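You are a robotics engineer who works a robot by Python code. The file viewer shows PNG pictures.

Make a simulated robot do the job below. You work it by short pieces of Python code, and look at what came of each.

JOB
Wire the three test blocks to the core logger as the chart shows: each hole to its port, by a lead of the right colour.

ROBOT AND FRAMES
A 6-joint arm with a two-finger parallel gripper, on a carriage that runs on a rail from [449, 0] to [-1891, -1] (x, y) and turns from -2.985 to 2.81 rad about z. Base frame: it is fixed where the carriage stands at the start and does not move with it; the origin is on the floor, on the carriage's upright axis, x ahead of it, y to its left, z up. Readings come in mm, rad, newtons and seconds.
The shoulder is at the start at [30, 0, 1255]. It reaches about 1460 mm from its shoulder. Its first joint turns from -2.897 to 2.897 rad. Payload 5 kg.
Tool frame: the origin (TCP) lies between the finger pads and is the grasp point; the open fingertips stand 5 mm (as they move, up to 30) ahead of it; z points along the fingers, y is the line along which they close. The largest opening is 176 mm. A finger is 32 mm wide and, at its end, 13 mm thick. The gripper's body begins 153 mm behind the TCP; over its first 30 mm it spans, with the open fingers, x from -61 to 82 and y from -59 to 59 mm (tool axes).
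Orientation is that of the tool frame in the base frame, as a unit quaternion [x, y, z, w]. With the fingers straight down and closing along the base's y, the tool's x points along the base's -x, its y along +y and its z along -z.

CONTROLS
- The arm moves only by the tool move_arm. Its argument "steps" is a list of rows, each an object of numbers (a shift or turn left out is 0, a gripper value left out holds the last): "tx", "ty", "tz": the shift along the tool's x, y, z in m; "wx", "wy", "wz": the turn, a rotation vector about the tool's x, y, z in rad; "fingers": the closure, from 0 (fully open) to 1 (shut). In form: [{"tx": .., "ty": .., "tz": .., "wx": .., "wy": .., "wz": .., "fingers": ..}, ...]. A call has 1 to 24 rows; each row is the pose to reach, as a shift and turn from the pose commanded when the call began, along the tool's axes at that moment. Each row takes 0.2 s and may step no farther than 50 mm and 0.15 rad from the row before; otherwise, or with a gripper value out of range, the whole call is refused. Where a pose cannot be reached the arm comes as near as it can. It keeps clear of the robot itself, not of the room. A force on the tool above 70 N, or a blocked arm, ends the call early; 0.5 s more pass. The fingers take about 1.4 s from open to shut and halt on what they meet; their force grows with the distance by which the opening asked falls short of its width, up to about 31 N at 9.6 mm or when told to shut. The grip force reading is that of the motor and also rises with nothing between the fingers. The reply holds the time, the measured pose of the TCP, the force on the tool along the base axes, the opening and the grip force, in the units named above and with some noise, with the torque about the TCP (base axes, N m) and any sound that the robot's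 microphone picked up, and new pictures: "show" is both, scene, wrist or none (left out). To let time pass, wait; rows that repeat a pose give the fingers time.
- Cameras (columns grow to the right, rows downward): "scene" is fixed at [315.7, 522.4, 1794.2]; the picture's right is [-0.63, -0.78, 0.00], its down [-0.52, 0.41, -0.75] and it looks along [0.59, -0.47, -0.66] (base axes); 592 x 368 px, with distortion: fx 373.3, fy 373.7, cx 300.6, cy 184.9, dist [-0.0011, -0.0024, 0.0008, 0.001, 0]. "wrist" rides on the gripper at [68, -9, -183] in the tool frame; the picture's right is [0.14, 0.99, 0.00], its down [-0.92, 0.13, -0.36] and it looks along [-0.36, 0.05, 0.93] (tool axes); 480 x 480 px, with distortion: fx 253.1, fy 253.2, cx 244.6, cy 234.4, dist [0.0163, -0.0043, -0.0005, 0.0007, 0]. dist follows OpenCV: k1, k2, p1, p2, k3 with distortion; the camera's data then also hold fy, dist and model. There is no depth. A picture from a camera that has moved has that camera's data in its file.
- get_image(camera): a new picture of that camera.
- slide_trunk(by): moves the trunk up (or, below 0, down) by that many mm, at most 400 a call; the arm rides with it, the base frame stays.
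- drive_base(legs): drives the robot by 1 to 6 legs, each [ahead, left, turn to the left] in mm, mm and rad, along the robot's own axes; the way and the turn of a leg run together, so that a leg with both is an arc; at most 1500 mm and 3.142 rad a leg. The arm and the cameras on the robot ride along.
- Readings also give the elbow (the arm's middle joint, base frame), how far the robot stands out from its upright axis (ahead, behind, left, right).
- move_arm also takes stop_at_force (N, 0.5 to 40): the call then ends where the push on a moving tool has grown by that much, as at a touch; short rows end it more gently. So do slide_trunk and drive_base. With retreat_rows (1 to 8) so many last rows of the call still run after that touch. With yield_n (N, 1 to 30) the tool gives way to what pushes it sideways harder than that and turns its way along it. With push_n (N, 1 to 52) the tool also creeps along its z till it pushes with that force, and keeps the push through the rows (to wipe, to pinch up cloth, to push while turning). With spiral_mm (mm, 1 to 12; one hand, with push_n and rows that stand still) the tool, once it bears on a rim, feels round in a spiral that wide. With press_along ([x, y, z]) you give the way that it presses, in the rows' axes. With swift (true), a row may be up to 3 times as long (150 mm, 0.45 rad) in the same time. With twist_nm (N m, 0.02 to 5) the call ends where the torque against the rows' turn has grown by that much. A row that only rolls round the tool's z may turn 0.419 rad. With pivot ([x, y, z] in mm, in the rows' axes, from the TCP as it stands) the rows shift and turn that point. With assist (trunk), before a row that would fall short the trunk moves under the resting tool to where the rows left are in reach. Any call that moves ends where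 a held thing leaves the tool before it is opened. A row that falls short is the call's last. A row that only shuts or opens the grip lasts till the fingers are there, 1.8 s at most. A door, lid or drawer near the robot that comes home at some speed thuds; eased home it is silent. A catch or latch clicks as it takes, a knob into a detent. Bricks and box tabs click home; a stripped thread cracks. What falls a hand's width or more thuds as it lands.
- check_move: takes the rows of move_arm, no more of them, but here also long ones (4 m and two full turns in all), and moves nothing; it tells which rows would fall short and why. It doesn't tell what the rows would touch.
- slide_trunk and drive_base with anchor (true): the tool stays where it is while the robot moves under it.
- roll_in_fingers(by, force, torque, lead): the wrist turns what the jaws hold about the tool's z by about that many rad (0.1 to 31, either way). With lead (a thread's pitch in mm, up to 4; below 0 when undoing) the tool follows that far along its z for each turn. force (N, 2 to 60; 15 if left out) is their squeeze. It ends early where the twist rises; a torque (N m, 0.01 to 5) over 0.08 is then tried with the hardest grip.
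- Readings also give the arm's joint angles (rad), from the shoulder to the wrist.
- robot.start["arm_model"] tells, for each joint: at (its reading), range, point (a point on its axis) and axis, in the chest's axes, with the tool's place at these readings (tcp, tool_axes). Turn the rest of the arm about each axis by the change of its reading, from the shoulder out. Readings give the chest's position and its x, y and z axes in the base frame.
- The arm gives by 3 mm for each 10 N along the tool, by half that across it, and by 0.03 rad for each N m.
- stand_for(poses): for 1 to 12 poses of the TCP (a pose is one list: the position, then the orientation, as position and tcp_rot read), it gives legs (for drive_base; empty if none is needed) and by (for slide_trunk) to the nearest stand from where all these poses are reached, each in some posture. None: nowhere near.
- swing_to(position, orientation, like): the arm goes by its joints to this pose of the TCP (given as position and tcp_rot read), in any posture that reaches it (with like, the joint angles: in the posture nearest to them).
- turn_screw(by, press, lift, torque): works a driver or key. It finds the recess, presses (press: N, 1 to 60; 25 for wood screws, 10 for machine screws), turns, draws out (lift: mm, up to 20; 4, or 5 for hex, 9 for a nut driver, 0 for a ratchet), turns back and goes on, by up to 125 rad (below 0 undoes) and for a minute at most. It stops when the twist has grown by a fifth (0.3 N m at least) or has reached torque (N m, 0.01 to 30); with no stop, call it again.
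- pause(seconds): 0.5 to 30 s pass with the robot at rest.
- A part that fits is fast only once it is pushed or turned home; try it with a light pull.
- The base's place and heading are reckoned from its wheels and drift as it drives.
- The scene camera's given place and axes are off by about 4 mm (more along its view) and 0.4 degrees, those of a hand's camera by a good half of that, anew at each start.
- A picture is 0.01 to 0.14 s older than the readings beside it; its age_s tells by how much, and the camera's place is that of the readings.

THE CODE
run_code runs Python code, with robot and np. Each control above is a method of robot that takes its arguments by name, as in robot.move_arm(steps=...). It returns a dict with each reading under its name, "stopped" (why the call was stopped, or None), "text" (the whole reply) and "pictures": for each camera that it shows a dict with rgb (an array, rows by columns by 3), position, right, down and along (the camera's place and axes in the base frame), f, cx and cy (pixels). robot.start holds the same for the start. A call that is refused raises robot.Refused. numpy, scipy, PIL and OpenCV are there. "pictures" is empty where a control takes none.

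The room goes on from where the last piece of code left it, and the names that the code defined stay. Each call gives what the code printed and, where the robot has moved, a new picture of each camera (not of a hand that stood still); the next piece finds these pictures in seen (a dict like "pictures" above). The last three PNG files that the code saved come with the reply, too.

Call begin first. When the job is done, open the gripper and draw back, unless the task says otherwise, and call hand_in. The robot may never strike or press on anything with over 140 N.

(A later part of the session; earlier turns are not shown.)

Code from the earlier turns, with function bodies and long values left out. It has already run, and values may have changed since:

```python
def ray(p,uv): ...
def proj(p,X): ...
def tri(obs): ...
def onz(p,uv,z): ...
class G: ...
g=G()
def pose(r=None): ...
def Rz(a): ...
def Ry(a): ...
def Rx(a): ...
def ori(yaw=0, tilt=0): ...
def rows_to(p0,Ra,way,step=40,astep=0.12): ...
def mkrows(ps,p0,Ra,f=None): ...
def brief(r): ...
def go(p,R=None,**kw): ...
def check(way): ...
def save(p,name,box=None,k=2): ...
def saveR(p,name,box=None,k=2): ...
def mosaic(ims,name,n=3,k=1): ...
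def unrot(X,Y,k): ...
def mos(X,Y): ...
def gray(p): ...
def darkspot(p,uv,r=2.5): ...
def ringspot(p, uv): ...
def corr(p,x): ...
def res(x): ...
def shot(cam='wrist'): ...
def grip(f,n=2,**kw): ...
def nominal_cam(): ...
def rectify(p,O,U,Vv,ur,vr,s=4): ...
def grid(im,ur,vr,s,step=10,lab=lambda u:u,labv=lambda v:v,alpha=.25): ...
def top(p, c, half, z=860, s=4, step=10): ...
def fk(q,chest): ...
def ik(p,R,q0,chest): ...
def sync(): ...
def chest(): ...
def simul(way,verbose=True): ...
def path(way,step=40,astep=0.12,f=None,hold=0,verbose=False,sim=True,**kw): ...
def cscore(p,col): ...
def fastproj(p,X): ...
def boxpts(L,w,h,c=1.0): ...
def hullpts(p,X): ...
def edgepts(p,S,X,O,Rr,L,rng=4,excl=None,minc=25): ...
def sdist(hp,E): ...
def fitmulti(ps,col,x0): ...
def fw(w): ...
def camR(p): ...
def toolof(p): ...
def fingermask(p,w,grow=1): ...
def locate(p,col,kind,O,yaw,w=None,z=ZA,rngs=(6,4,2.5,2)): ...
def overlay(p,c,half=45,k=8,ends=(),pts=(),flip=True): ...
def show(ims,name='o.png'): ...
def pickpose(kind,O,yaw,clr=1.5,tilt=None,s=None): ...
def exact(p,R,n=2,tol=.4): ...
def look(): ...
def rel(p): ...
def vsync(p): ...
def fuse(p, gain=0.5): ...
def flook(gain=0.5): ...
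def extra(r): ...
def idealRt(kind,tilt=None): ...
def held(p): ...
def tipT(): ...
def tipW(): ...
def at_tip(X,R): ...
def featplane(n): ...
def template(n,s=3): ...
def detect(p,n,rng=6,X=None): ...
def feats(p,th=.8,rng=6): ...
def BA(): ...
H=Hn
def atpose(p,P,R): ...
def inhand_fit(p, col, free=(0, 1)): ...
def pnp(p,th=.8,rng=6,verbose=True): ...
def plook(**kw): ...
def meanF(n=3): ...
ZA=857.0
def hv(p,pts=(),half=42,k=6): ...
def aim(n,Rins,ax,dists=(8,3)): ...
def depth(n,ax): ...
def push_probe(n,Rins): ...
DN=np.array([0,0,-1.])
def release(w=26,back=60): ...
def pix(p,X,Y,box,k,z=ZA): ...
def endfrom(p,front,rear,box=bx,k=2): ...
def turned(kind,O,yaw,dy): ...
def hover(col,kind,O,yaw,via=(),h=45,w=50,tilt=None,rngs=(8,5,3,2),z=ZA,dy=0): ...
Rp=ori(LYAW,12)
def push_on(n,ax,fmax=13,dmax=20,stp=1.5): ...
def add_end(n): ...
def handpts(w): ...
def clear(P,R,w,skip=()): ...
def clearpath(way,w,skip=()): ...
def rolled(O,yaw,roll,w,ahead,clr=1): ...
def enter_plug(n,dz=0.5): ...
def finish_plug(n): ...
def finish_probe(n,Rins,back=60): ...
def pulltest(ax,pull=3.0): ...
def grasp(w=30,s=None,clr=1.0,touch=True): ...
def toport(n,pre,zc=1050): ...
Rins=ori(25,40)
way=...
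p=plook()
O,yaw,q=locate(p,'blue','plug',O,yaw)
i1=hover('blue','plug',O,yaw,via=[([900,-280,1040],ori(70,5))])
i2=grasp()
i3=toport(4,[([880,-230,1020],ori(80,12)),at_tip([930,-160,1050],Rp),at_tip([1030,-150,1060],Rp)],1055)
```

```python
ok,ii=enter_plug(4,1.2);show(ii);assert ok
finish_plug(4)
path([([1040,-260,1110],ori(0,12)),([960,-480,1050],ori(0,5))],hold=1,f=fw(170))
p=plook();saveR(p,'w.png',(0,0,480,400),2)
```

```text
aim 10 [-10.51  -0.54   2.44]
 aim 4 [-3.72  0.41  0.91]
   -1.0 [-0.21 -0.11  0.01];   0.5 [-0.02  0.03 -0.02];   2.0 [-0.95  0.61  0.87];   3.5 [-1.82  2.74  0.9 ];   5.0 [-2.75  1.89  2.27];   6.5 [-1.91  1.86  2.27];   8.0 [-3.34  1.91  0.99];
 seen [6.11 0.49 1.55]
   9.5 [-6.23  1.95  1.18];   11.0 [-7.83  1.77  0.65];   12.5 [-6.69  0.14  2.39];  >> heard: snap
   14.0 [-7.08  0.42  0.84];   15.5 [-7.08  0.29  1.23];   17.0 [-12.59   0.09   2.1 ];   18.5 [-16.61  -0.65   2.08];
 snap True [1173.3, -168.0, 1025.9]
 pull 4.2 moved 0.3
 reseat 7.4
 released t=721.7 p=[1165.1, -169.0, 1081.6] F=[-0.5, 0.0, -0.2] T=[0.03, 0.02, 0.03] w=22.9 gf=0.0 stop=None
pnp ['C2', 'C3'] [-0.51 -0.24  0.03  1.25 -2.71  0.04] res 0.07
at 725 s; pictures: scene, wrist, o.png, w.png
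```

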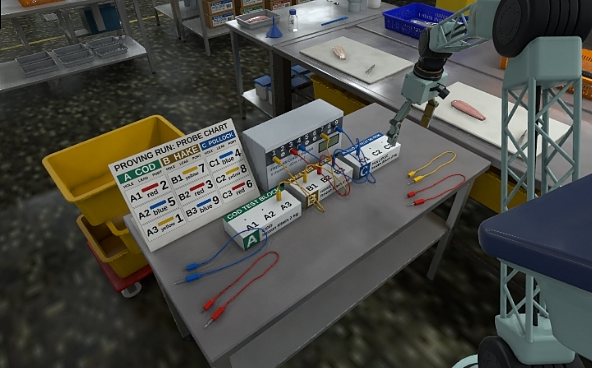

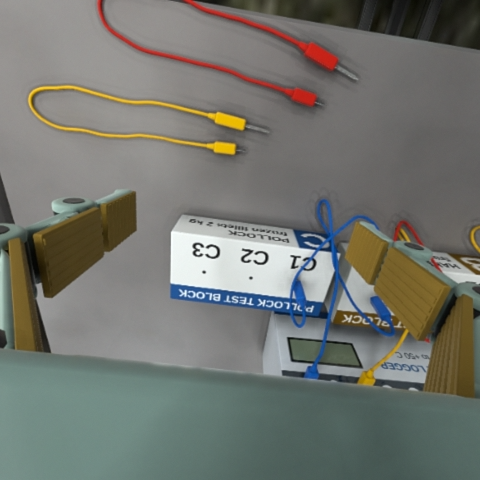

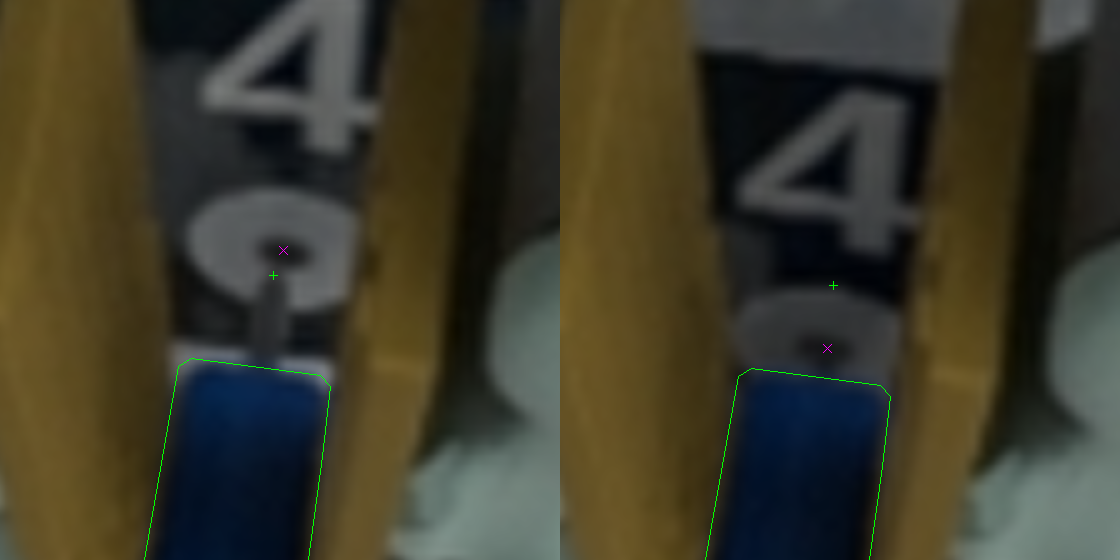

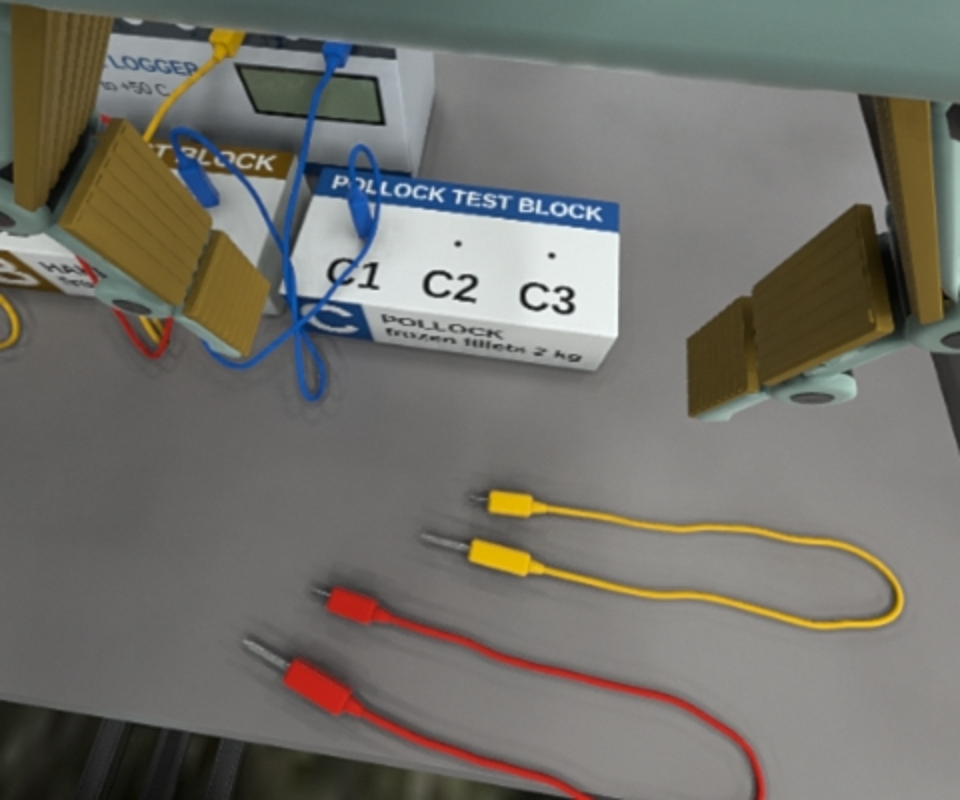

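```python
O,yaw=endfrom(p,(472,551),(530,565));O,yaw,q=locate(p,'yellow','probe',O,yaw);print(O,yaw,q)
i1=hover('yellow','probe',O,yaw,via=[([900,-510,1010],ori(-90,-10))]);i2=grasp()
go(g.cp+[0,0,70],step=20)
Rins=ori(20,40)
way=[at_tip([920,-470,960],ori(-75,-10)),at_tip([960,-470,965],ori(20,0)),at_tip([1010,-470,960],Rins),at_tip(H['C2']+[-25,-10,32],Rins),at_tip(H['C2']+[0,0,22],Rins)]
print(clearpath(way,14),clear(*at_tip(H['C2']+[0,0,-35],Rins),26));assert simul(way+[at_tip(H['C2']+[0,0,-35],Rins)])
path(way,step=20,astep=.1,hold=1)
p=plook();p=aim('C2',Rins,DN);print(brief(g.last));show([i1,i2,hv(p,[H['C2']],36,7)])
```

```text
[ 898.38 -493.41  857.  ] 84.0372335387789 (np.float64(0.12), 60)
hover [ 898.81 -495.64  857.  ] 83.8 (np.float64(0.2), 74)
near [ 899.   -495.71  857.  ] 83.7 (np.float64(0.21), 80)
  >> stopped in row 5: the force on the tool changed by as much as was asked; the commanded pose now lies on the row's line, as far along as the tool got
touch True 0.2
Ot [ 5.39  0.76 44.46] 83.1 (np.float64(0.22), 87)
t=735.2 p=[894.9, -532.2, 882.5] F=[0.3, -0.2, 1.7] T=[0.01, -0.01, 0.02] w=14.1 gf=30.2 stop=None (array([-0.08, -0.34]), array([ 5.33,  0.46, 44.4 ]), np.float64(0.3), 88)
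(('eC1', np.float64(49.8)), np.float64(75.8)) ('C', np.float64(4.7), np.float64(69.7))
sim ok min [ 0.58  0.54  0.    1.2  -0.    0.7  -1.93] max [0.9  0.92 0.   1.79 1.09 1.64 0.59] 1.5158245029548805e-15
pnp ['C2', 'C3', 5, 6] [ 0.08 -0.15 -0.47  0.48  0.71 -0.02] res 0.07
pnp ['C2', 'C3', 5] [-0.38 -0.08 -0.53  0.01 -0.56 -0.31] res 0.07
 aim 8 [-0.81 -0.35  7.95]
pnp ['C2', 'C3', 5] [-0.6  -0.45 -0.54  0.52 -0.67 -0.33] res 0.07
 aim 3 [-0.13 -1.08  3.02]
t=747.8 p=[1079.8, -463.9, 990.7] F=[0.2, 0.5, 0.0] T=[-0.01, 0.02, -0.03] w=14.1 gf=30.3 stop=None
at 748 s; pictures: scene, wrist, o.png
```

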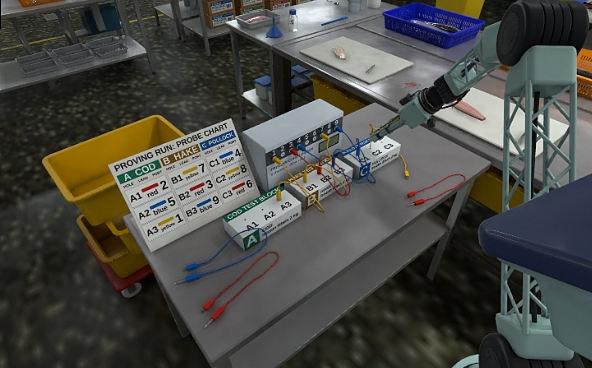

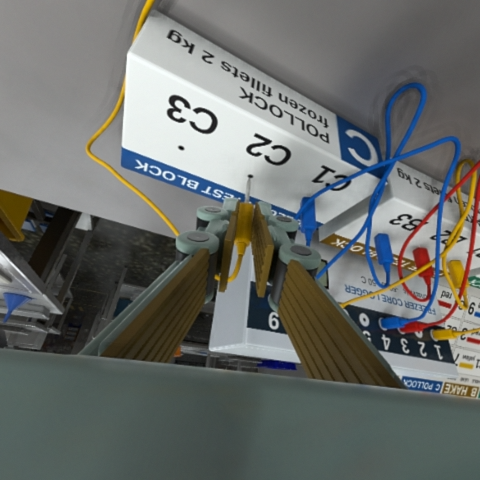

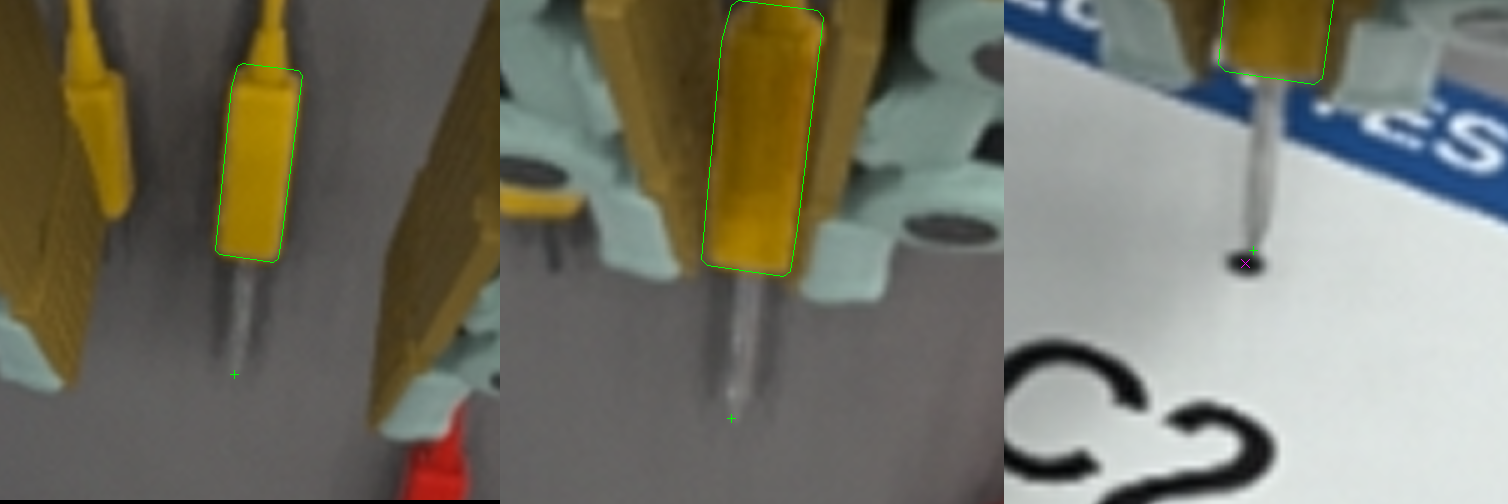

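```python
g.Ot[1]=0.5
finish_probe('C2',Rins)
path([(g.cp+[-30,-10,50],ori(20,15)),([960,-500,1060],ori(10,5))],hold=1,f=fw(160))
p=plook();saveR(p,'w.png',(0,0,480,400),2)
```

```text
in 11.0 [-2.61 -2.96  2.33] False
   15.0 [-1.83 -0.24  3.03];   19.0 [-1.78 -1.63  2.6 ];   23.0 [-2.22  0.91  7.25];   27.0 [-0.8   0.38  7.15];   29.0 [-1.8  -0.84  6.77];   31.0 [-0.64  0.26  7.05];   33.0 [-1.2  -1.44  6.83];  >> heard: snap
   35.0 [-0.22 -0.39  7.26];   37.0 [-0.17  0.06  9.54];   39.0 [-0.07  0.65 14.87];
 snap True [1076.9, -462.4, 953.3]
 pull 2.4 moved 0.3
 reseat 6.8
 released t=772.1 p=[1041.0, -476.9, 998.5] F=[-0.9, 0.6, -1.2] T=[0.02, -0.01, 0.07] w=26.1 gf=0.0 stop=None
pnp ['C3'] [-0.23  0.52 -0.09 -2.78 -1.22 -0.29] res 0.06
at 774 s; pictures: scene, wrist, w.png
```

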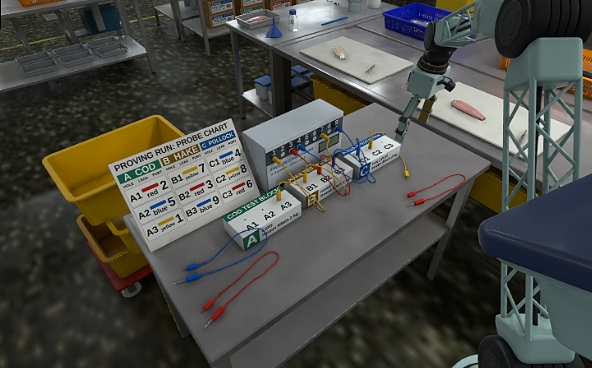

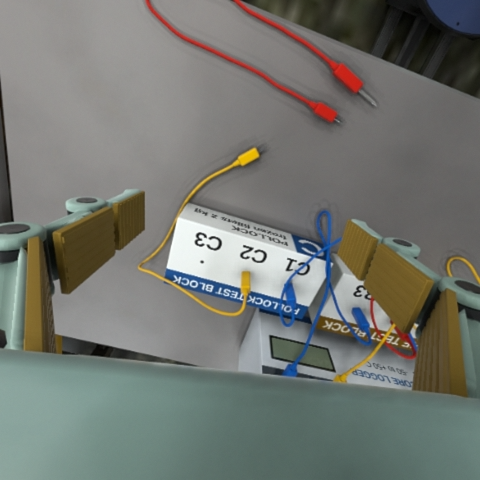

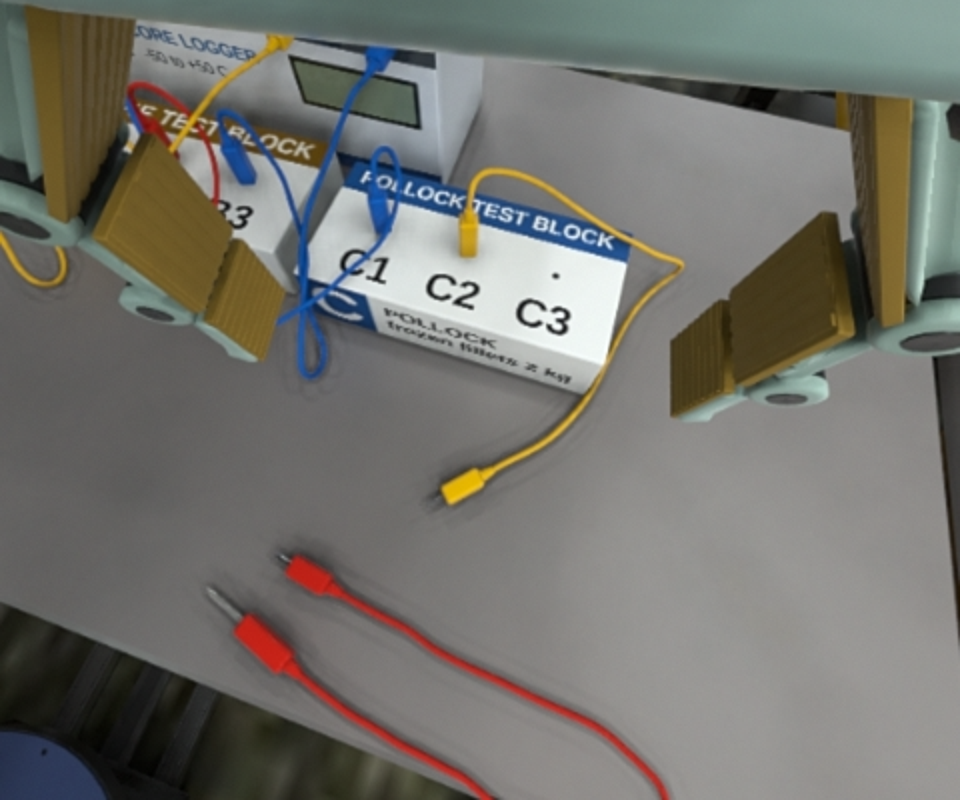

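```python
O,yaw=endfrom(p,(445,497),(480,477));O,yaw,q=locate(p,'yellow','plug',O,yaw);print(O,yaw,q)
via=[([940,-500,1040],ori(70,5))]
for dy in (0,-5,-10,-15,-20):
    P,R=pickpose('plug',*turned('plug',O,yaw,dy))
    if simul(via+[(P+[0,0,45],ori(yaw+dy+3,12)),(P,R)],False):break
print('dy',dy,clear(P,R,34))
i1=hover('yellow','plug',O,yaw,via=via,dy=dy);i2=grasp(w=30 if dy==0 else 34)
go(g.cp+[15,0,100],step=20)
i3=toport(8,[([960,-470,1060],ori(90,12)),at_tip([950,-350,1070],ori(30,12)),at_tip([930,-200,1050],Rp),at_tip([1030,-280,1065],Rp)],1058)
show([i1,i2,i3]);saveR(flook(0),'w.png',(0,0,480,400),2)
```

```text
[ 932.61 -493.93  857.  ] 136.78740250736536 (np.float64(0.16), 40)
SIM BAD min [ 0.65  0.57  0.    1.36  0.01  1.03 -3.1 ] max [ 0.68  0.83  0.    1.49  0.1   1.2  -1.  ] 1.1368683772161603e-15
SIM BAD min [ 0.66  0.57  0.    1.36  0.03  1.03 -3.03] max [ 0.68  0.82  0.    1.49  0.1   1.2  -1.  ] 1.8947806286936005e-15
dy -10 ('C', np.float64(42.3), np.float64(2.0))
hover [ 932.15 -495.02  857.  ] 135.6 (np.float64(0.3), 60)
near [ 932.   -494.26  857.  ] 135.4 (np.float64(0.33), 63)
  >> stopped in row 4: the force on the tool changed by as much as was asked; the commanded pose now lies on the row's line, as far along as the tool got
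touch True 1.7
Ot [-18.59   1.13  29.42] 125.1 (np.float64(0.31), 69)
t=784.3 p=[947.7, -511.7, 882.3] F=[0.3, -0.3, -0.2] T=[-0.01, 0.0, -0.02] w=14.3 gf=30.5 stop=None (array([ 0.25, -0.13]), array([-18.83,   0.67,  29.47]), np.float64(0.43), 64)
clear (('e7', np.float64(11.0)), np.float64(108.3))
pnp ['C3', 2, 5, 8] [-0.25 -0.64 -1.26  0.36  3.47 -0.33] res 0.38
t=795.5 p=[1140.7, -323.7, 1026.5] F=[-0.6, -0.1, 0.1] T=[-0.01, -0.01, 0.0] w=14.3 gf=30.4 stop=None [-24.01   0.02   2.29]
at 796 s; pictures: scene, wrist, o.png, w.png
```

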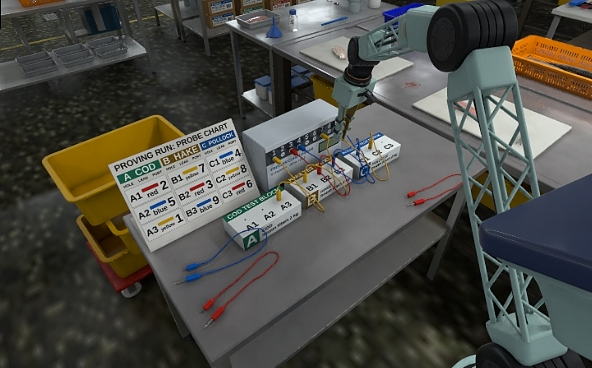

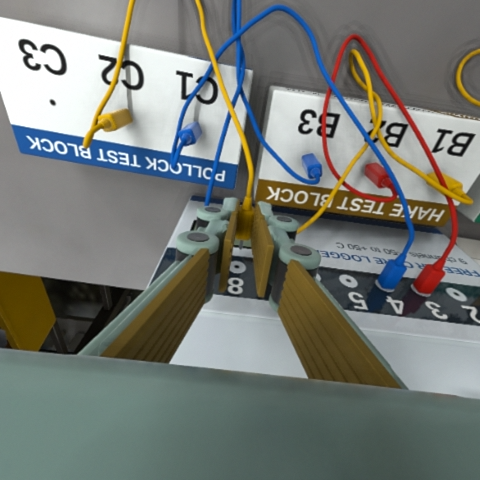

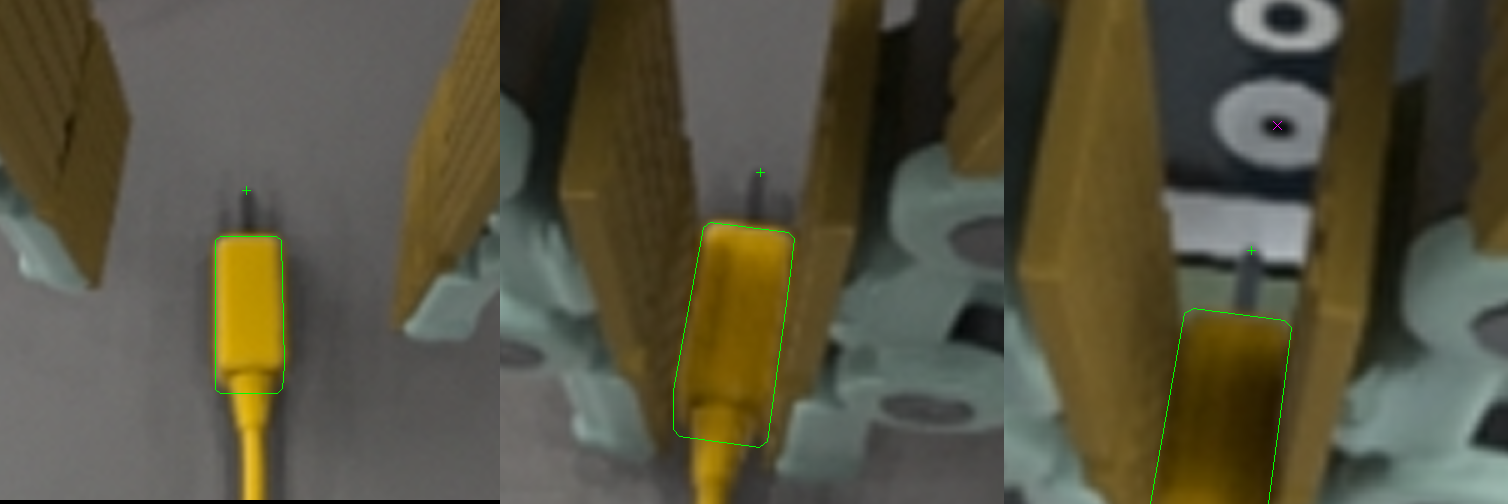

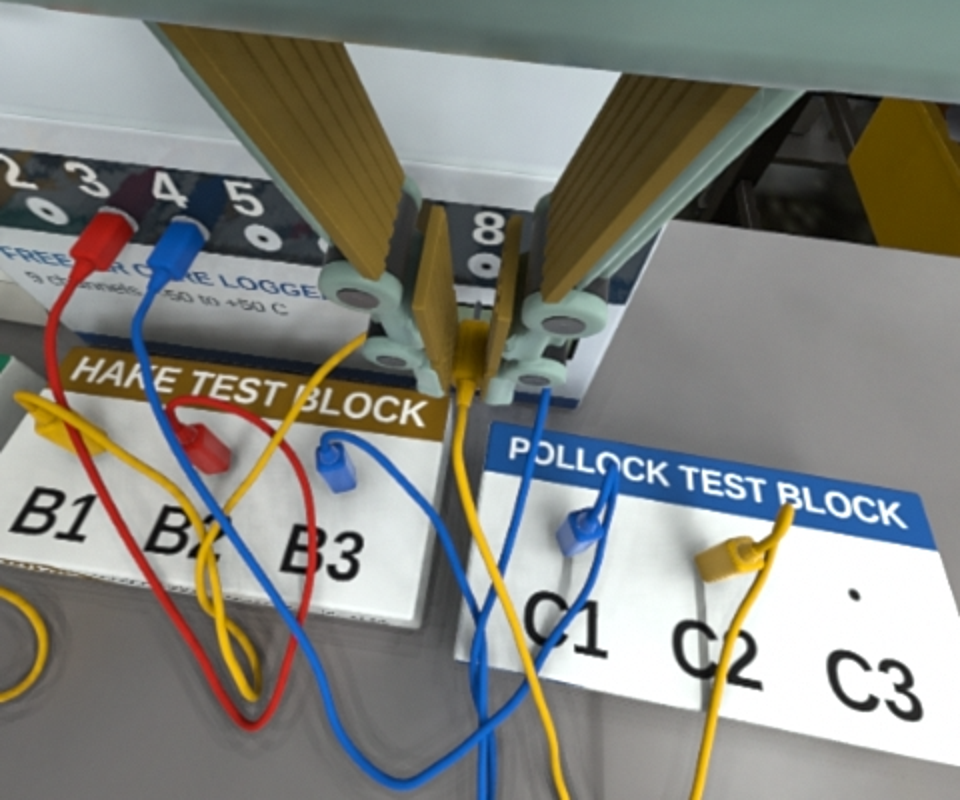

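```python
ok,ii=enter_plug(8,1.4);assert ok
finish_plug(8)
path([([1040,-380,1110],ori(0,12)),([930,-480,1050],ori(0,5))],hold=1,f=fw(170))
p=plook();saveR(p,'w.png',(0,0,480,400),2)
O,yaw,q=locate(p,'red','probe',[820,-397,ZA],72);print(O,yaw,q)
i1=hover('red','probe',O,yaw,via=[([850,-440,1010],ori(-100,-10))]);show(ii+[i1])
```

```text
aim 10 [-9.91 -1.1   1.27]
 aim 4 [-3.76  0.16  1.97]
   -1.0 [-0.21  0.12  0.35];   0.5 [-0.43  1.28  0.13];   2.0 [-1.18  0.45  0.39];   3.5 [-1.88  1.52  2.02];   5.0 [-2.09  0.03  0.61];   6.5 [-3.96 -0.48  0.38];   8.0 [-5.83 -1.04  0.73];
 seen [ 6.6  -0.34  2.53]
   9.5 [-7.58 -1.02  2.44];   11.0 [-8.   -0.77  0.57];  >> heard: snap
   12.5 [-6.78  0.18  0.92];   14.0 [-8.87  0.45  0.69];   15.5 [-12.13   0.74   0.41];   17.0 [-18.65  -0.31   0.12];
 snap True [1178.4, -322.1, 1026.3]
 pull 3.1 moved 0.5
 reseat 6.9
 released t=823.2 p=[1170.8, -321.3, 1080.7] F=[-0.9, 0.5, -0.1] T=[0.0, -0.05, -0.02] w=23.0 gf=0.0 stop=None
pnp ['C3'] [ 0.09  0.17 -0.02 -0.86  0.43 -0.24] res 0.02
[ 818.   -396.03  857.  ] 73.53415408451846 (np.float64(0.27), 65)
hover [ 817.06 -397.37  857.  ] 73.0 (np.float64(0.21), 74)
at 831 s; pictures: scene, wrist, w.png, o.png
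```

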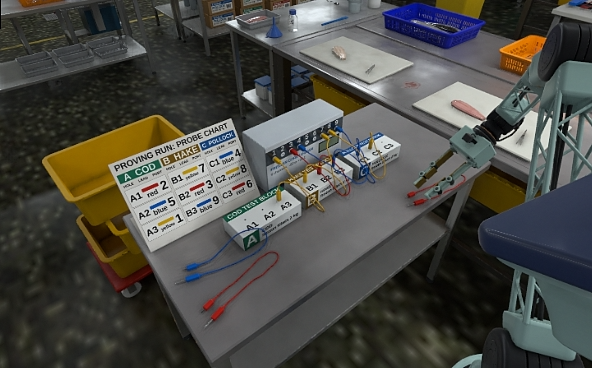

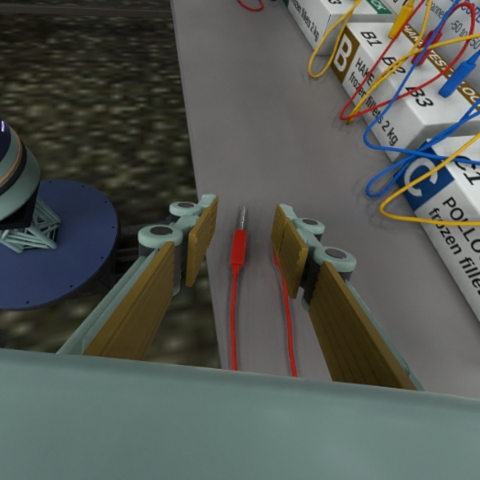

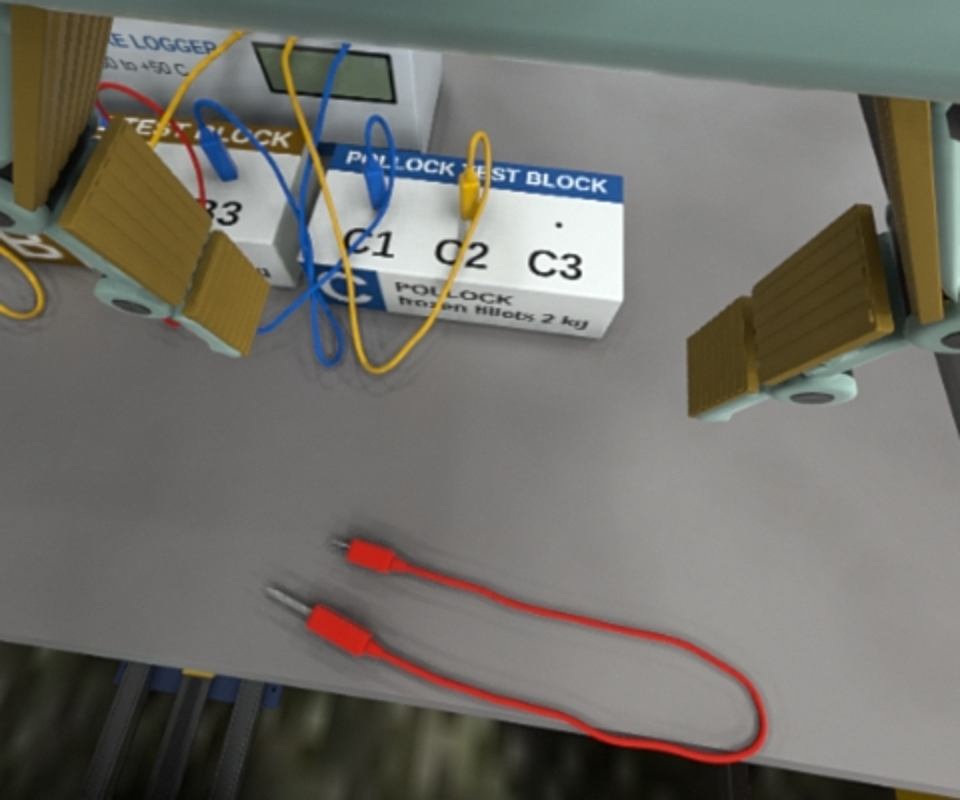

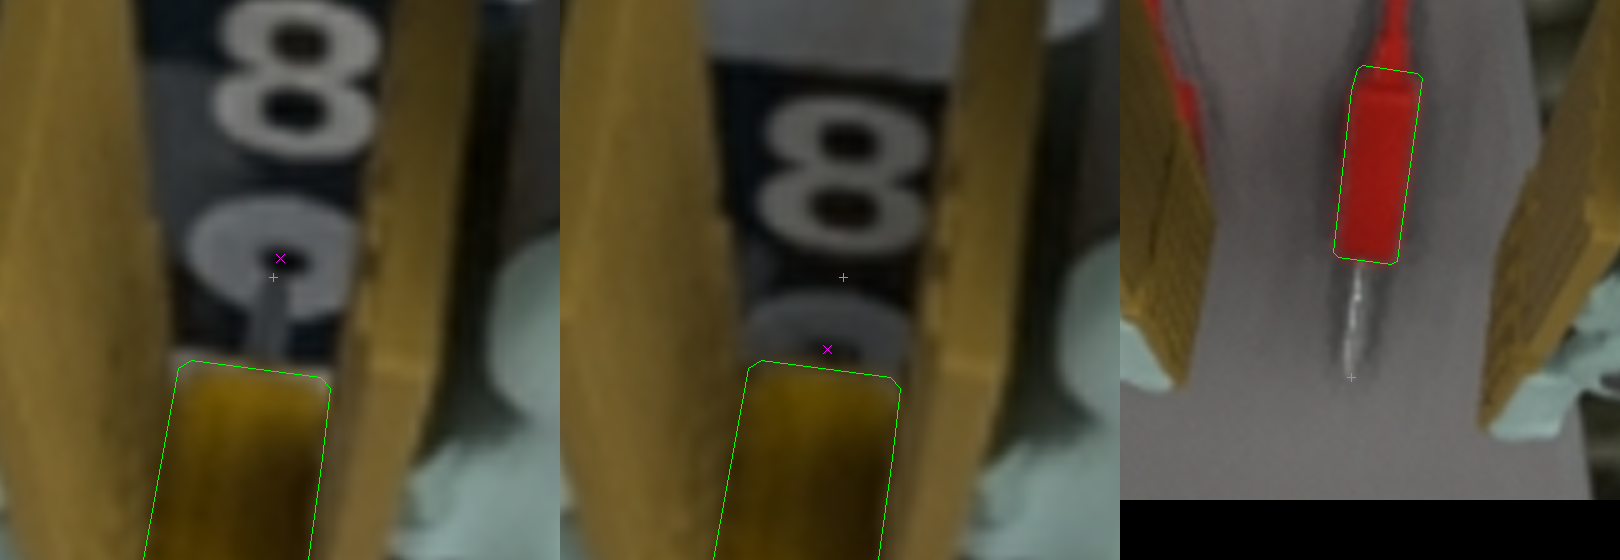

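```python
i2=grasp()
go(g.cp+[15,0,60],step=20)
Rins=ori(15,40)
way=[at_tip([890,-430,955],ori(-80,-10)),at_tip([950,-490,960],ori(15,0)),at_tip([1010,-525,958],Rins),at_tip(H['C3']+[-25,-5,32],Rins),at_tip(H['C3']+[0,0,22],Rins)]
print(clearpath(way,14),clear(*at_tip(H['C3']+[0,0,-35],Rins),26));assert simul(way+[at_tip(H['C3']+[0,0,-35],Rins)])
path(way,step=20,astep=.1,hold=1)
g.Ot[1]=.6
p=plook();p=aim('C3',Rins,DN);print(brief(g.last));show([i2,hv(p,[H['C3']],36,7)])
```

```text
near [ 818.52 -396.21  857.  ] 72.7 (np.float64(0.15), 81)
  >> stopped in row 5: the force on the tool changed by as much as was asked; the commanded pose now lies on the row's line, as far along as the tool got
touch True 0.3
Ot [ 5.91  0.76 45.09] 72.7 (np.float64(0.21), 87)
t=836.4 p=[806.5, -433.3, 882.2] F=[0.6, 0.9, 0.1] T=[-0.01, -0.06, 0.0] w=13.9 gf=31.0 stop=None (array([ 0.14, -0.03]), array([ 6.  ,  0.77, 45.19]), np.float64(0.36), 88)
(('eC2', np.float64(49.0)), np.float64(66.1)) ('C', np.float64(5.5), np.float64(70.5))
sim ok min [ 0.61  0.56  0.    1.46  0.    0.7  -1.85] max [0.93 0.73 0.   1.73 1.05 1.35 0.64] 1.5158245029548805e-15
pnp ['C3', 5, 6] [-0.47 -0.03  0.22  0.29 -4.2   1.54] res 0.03
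pnp ['C3', 5, 6] [-0.22 -0.44 -0.4   0.89  0.56 -0.83] res 0.05
 aim 8 [-1.11 -0.32  7.37]
pnp ['C3', 5, 6] [-0.21  0.07 -0.03 -0.17 -0.32 -0.99] res 0.05
 aim 3 [-0.31  0.27  3.49]
t=849.2 p=[1077.5, -530.0, 991.8] F=[-0.3, -0.7, 0.0] T=[-0.01, -0.01, 0.01] w=13.9 gf=30.9 stop=None
at 849 s; pictures: scene, wrist, o.png
```

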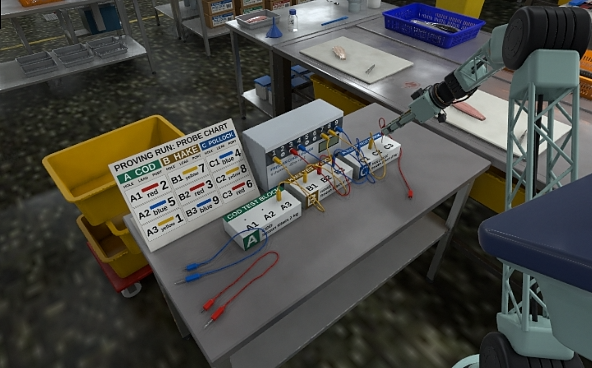

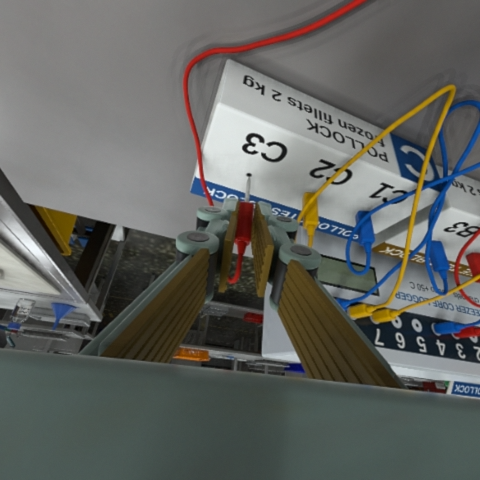

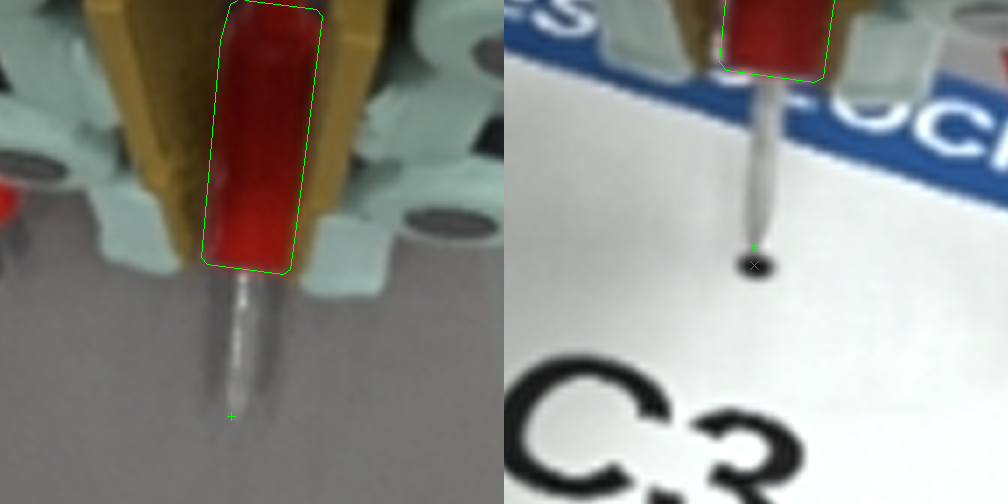

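```python
finish_probe('C3',Rins)
path([(g.cp+[-30,-10,50],ori(15,15)),([930,-480,1060],ori(10,5))],hold=1,f=fw(160))
p=plook();saveR(p,'w.png',(0,0,480,400),2)
```

```text
in 11.0 [-2.75  1.9   2.21] False
   15.0 [-2.75  0.02  2.5 ];   19.0 [-0.63 -0.15  3.58];   23.0 [-1.48 -0.1   7.71];   27.0 [ 1.4  -1.2   6.59];   29.0 [0.08 0.51 6.25];   31.0 [ 1.33 -0.04  6.44];   33.0 [ 0.81 -0.62  6.73];  >> heard: snap
   35.0 [ 1.03 -0.18  6.93];   37.0 [ 1.09  0.46 11.08];   39.0 [ 1.75  0.53 15.1 ];
 snap True [1076.0, -531.4, 954.9]
 pull 2.6 moved 0.5
 reseat 5.0
 released t=876.0 p=[1039.7, -539.1, 999.8] F=[-0.2, -0.2, -0.4] T=[0.06, 0.01, 0.01] w=25.9 gf=0.1 stop=None
no features
at 878 s; pictures: scene, wrist, w.png
```

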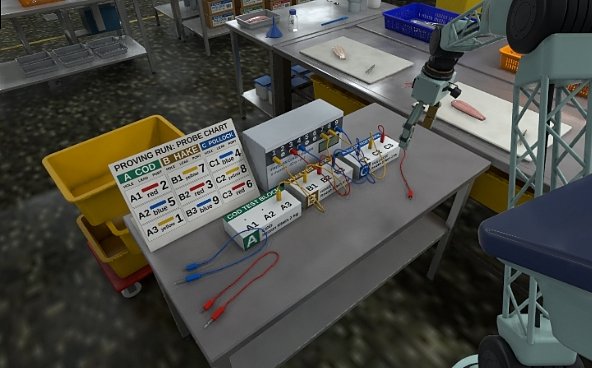

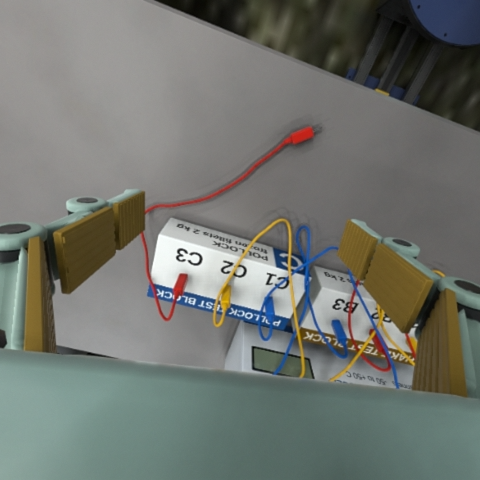

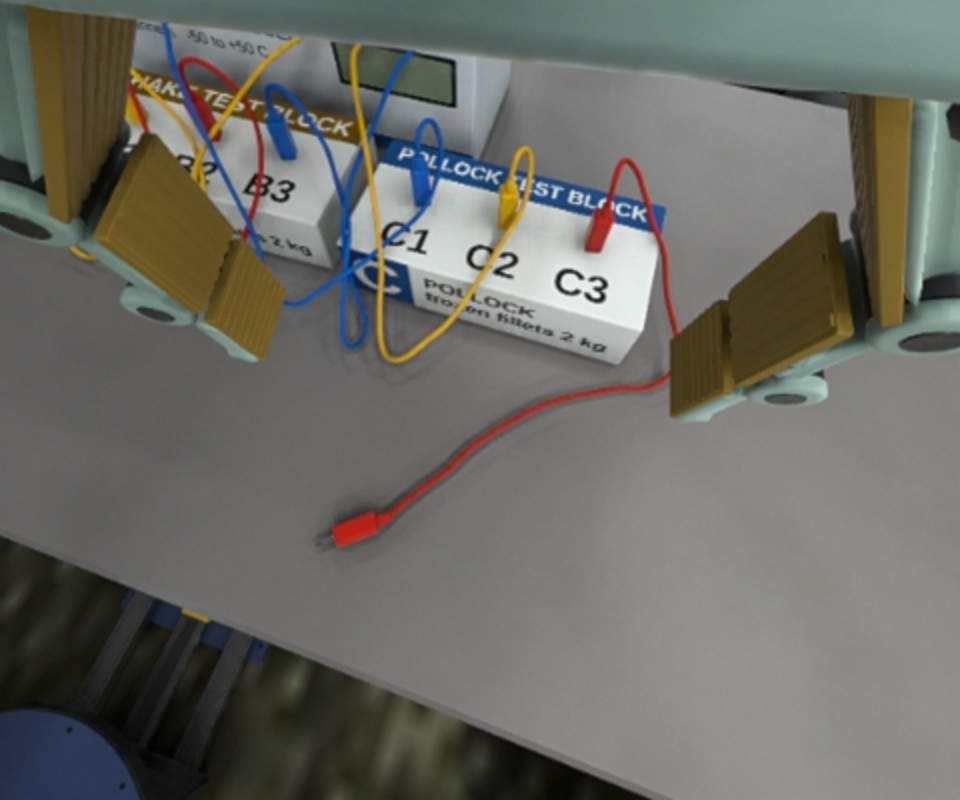

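```python
O,yaw=endfrom(p,(337,537),(377,522));O,yaw,q=locate(p,'red','plug',O,yaw);print(O,yaw,q)
via=[([880,-430,1040],ori(70,5))]
def finddy(O,yaw,via):
    for dy in (0,-5,-10,-15,-20):
        P,R=pickpose('plug',*turned('plug',O,yaw,dy))
        if simul(via+[(P+[0,0,45],ori(yaw+dy+3,12)),(P,R)],False):break
    print('dy',dy,clear(P,R,34));return dy
dy=finddy(O,yaw,via)
i1=hover('red','plug',O,yaw,via=via,dy=dy);i2=grasp(w=30 if dy==0 else 34)
go(g.cp+[20,-20,100],step=20)
i3=toport(6,[([930,-450,1080],ori(80,12)),at_tip([990,-380,1090],ori(20,12)),at_tip([1050,-290,1080],Rp)],1060)
show([i1,i2,i3]);saveR(flook(0),'w.png',(0,0,480,400),2)
```

```text
[ 851.05 -411.34  857.  ] 129.5421375801586 (np.float64(0.18), 44)
SIM BAD min [ 0.65  0.47  0.    1.61  0.04  0.94 -2.99] max [ 0.67  0.68  0.    1.72  0.11  1.02 -1.01] 1.5158245029548805e-15
dy -5 ('C', np.float64(118.4), np.float64(2.0))
hover [ 849.79 -414.09  857.  ] 129.1 (np.float64(0.34), 59)
near [ 850.13 -413.43  857.  ] 129.2 (np.float64(0.23), 63)
  >> stopped in row 5: the force on the tool changed by as much as was asked; the commanded pose now lies on the row's line, as far along as the tool got
touch True 1.2
Ot [-18.75   0.4   29.46] 124.3 (np.float64(0.23), 66)
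t=888.2 p=[865.2, -432.4, 883.1] F=[-0.5, 0.6, -0.2] T=[0.01, -0.01, -0.03] w=13.9 gf=30.5 stop=None (array([0.18, 0.02]), array([-18.93,   0.82,  29.5 ]), np.float64(0.35), 61)
clear (('e7', np.float64(11.0)), np.float64(108.7))
pnp [2, 6] [-0.21 -0.   -1.17 -0.5   0.95 -1.33] res 0.16
t=897.5 p=[1140.4, -249.3, 1026.7] F=[-0.6, 0.5, 0.1] T=[0.0, 0.02, 0.03] w=13.9 gf=30.3 stop=None [-22.34  -0.81   2.37]
at 898 s; pictures: scene, wrist, o.png, w.png
```

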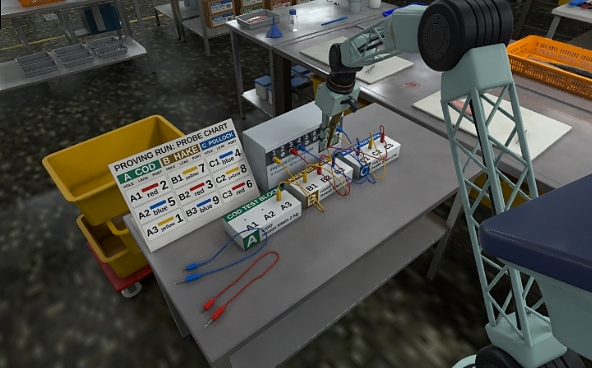

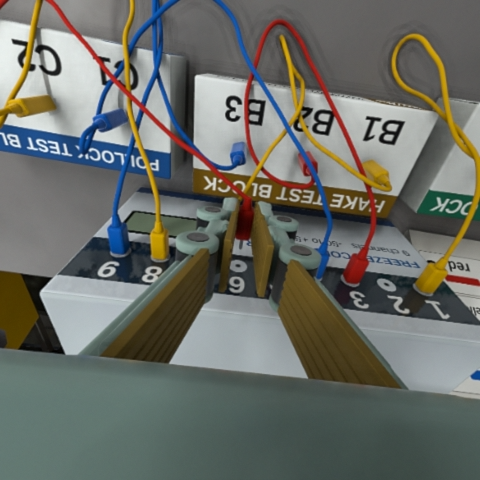

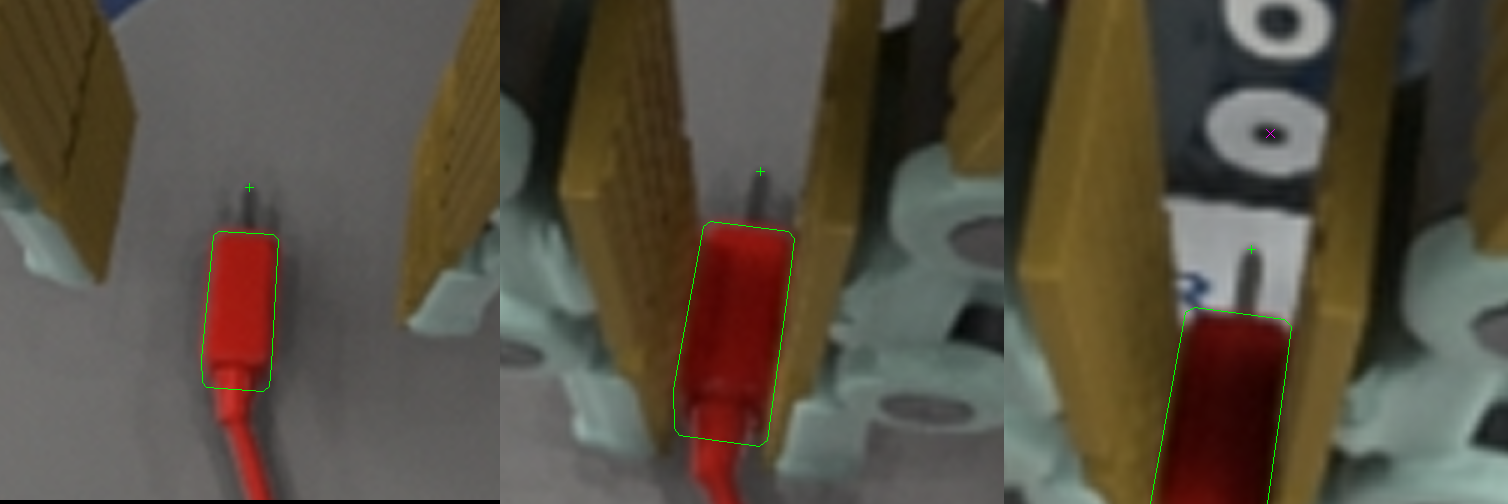

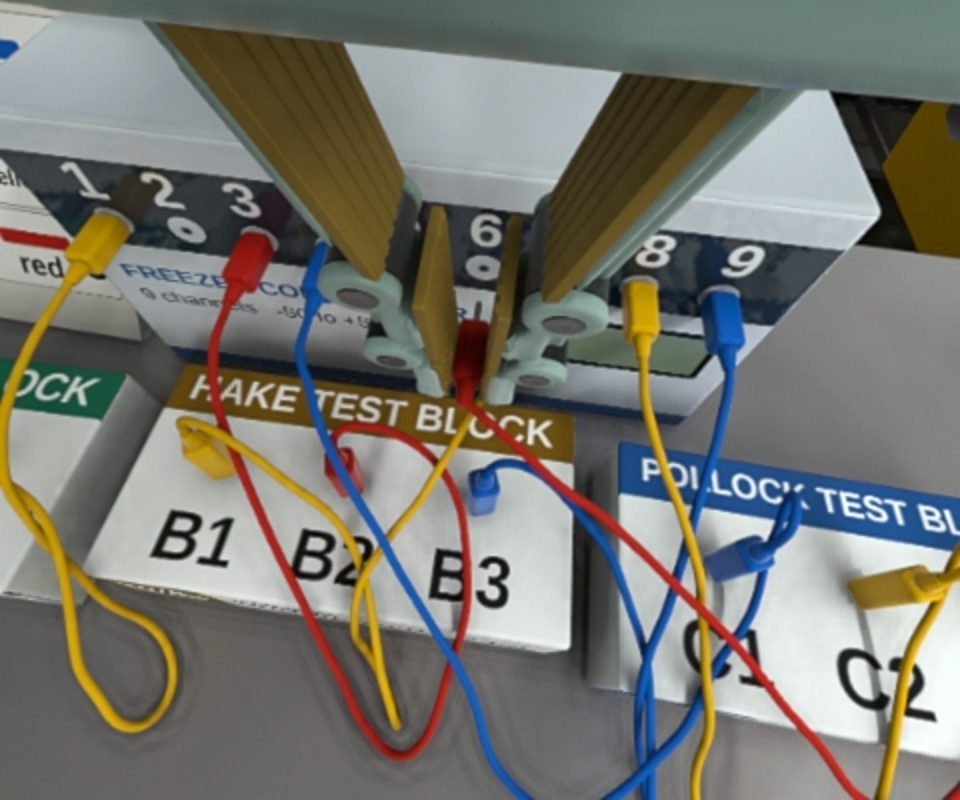

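```python
ok,ii=enter_plug(6,1.3);show(ii);assert ok
finish_plug(6)
path([([1040,-200,1120],ori(0,12)),([950,100,1080],ori(-10,0)),([960,260,1020],ori(-30,0))],hold=1,f=fw(170))
p=plook();show([top(p,(990,240),(150,210),857,2.6,20)],'t.png')
```

```text
aim 10 [-10.12  -0.83   1.9 ]
 aim 4 [-4.04 -0.98  1.39]
   -1.0 [ 0.12 -0.37 -0.31];   0.5 [ 0.21 -0.4  -0.38];   2.0 [-0.57 -1.39  1.23];   3.5 [-1.6  -0.8   2.05];   5.0 [-2.54 -1.08  2.11];   6.5 [-2.26 -1.58  1.69];   8.0 [-3.58 -2.85  2.36];
 seen [7.11 0.8  0.93]
   9.5 [-5.21 -1.64  0.47];   11.0 [-7.64 -0.13  0.56];   12.5 [-6.62  1.7   0.48];  >> heard: snap
   14.0 [-6.58  1.17  0.47];   15.5 [-11.16   1.13   1.16];   17.0 [-12.4   -1.22  -0.39];   18.5 [-16.81  -1.76   1.05];
 snap True [1177.0, -245.0, 1026.9]
 pull 5.2 moved 0.5
 reseat 8.2
 released t=929.0 p=[1168.3, -247.6, 1081.7] F=[0.4, 0.8, -0.1] T=[0.03, -0.02, 0.03] w=22.7 gf=0.1 stop=None
pnp ['A1', 'A2'] [-0.13 -0.04 -0.1  -0.08 -0.95  0.02] res 0.05
at 933 s; pictures: scene, wrist, o.png, t.png
```

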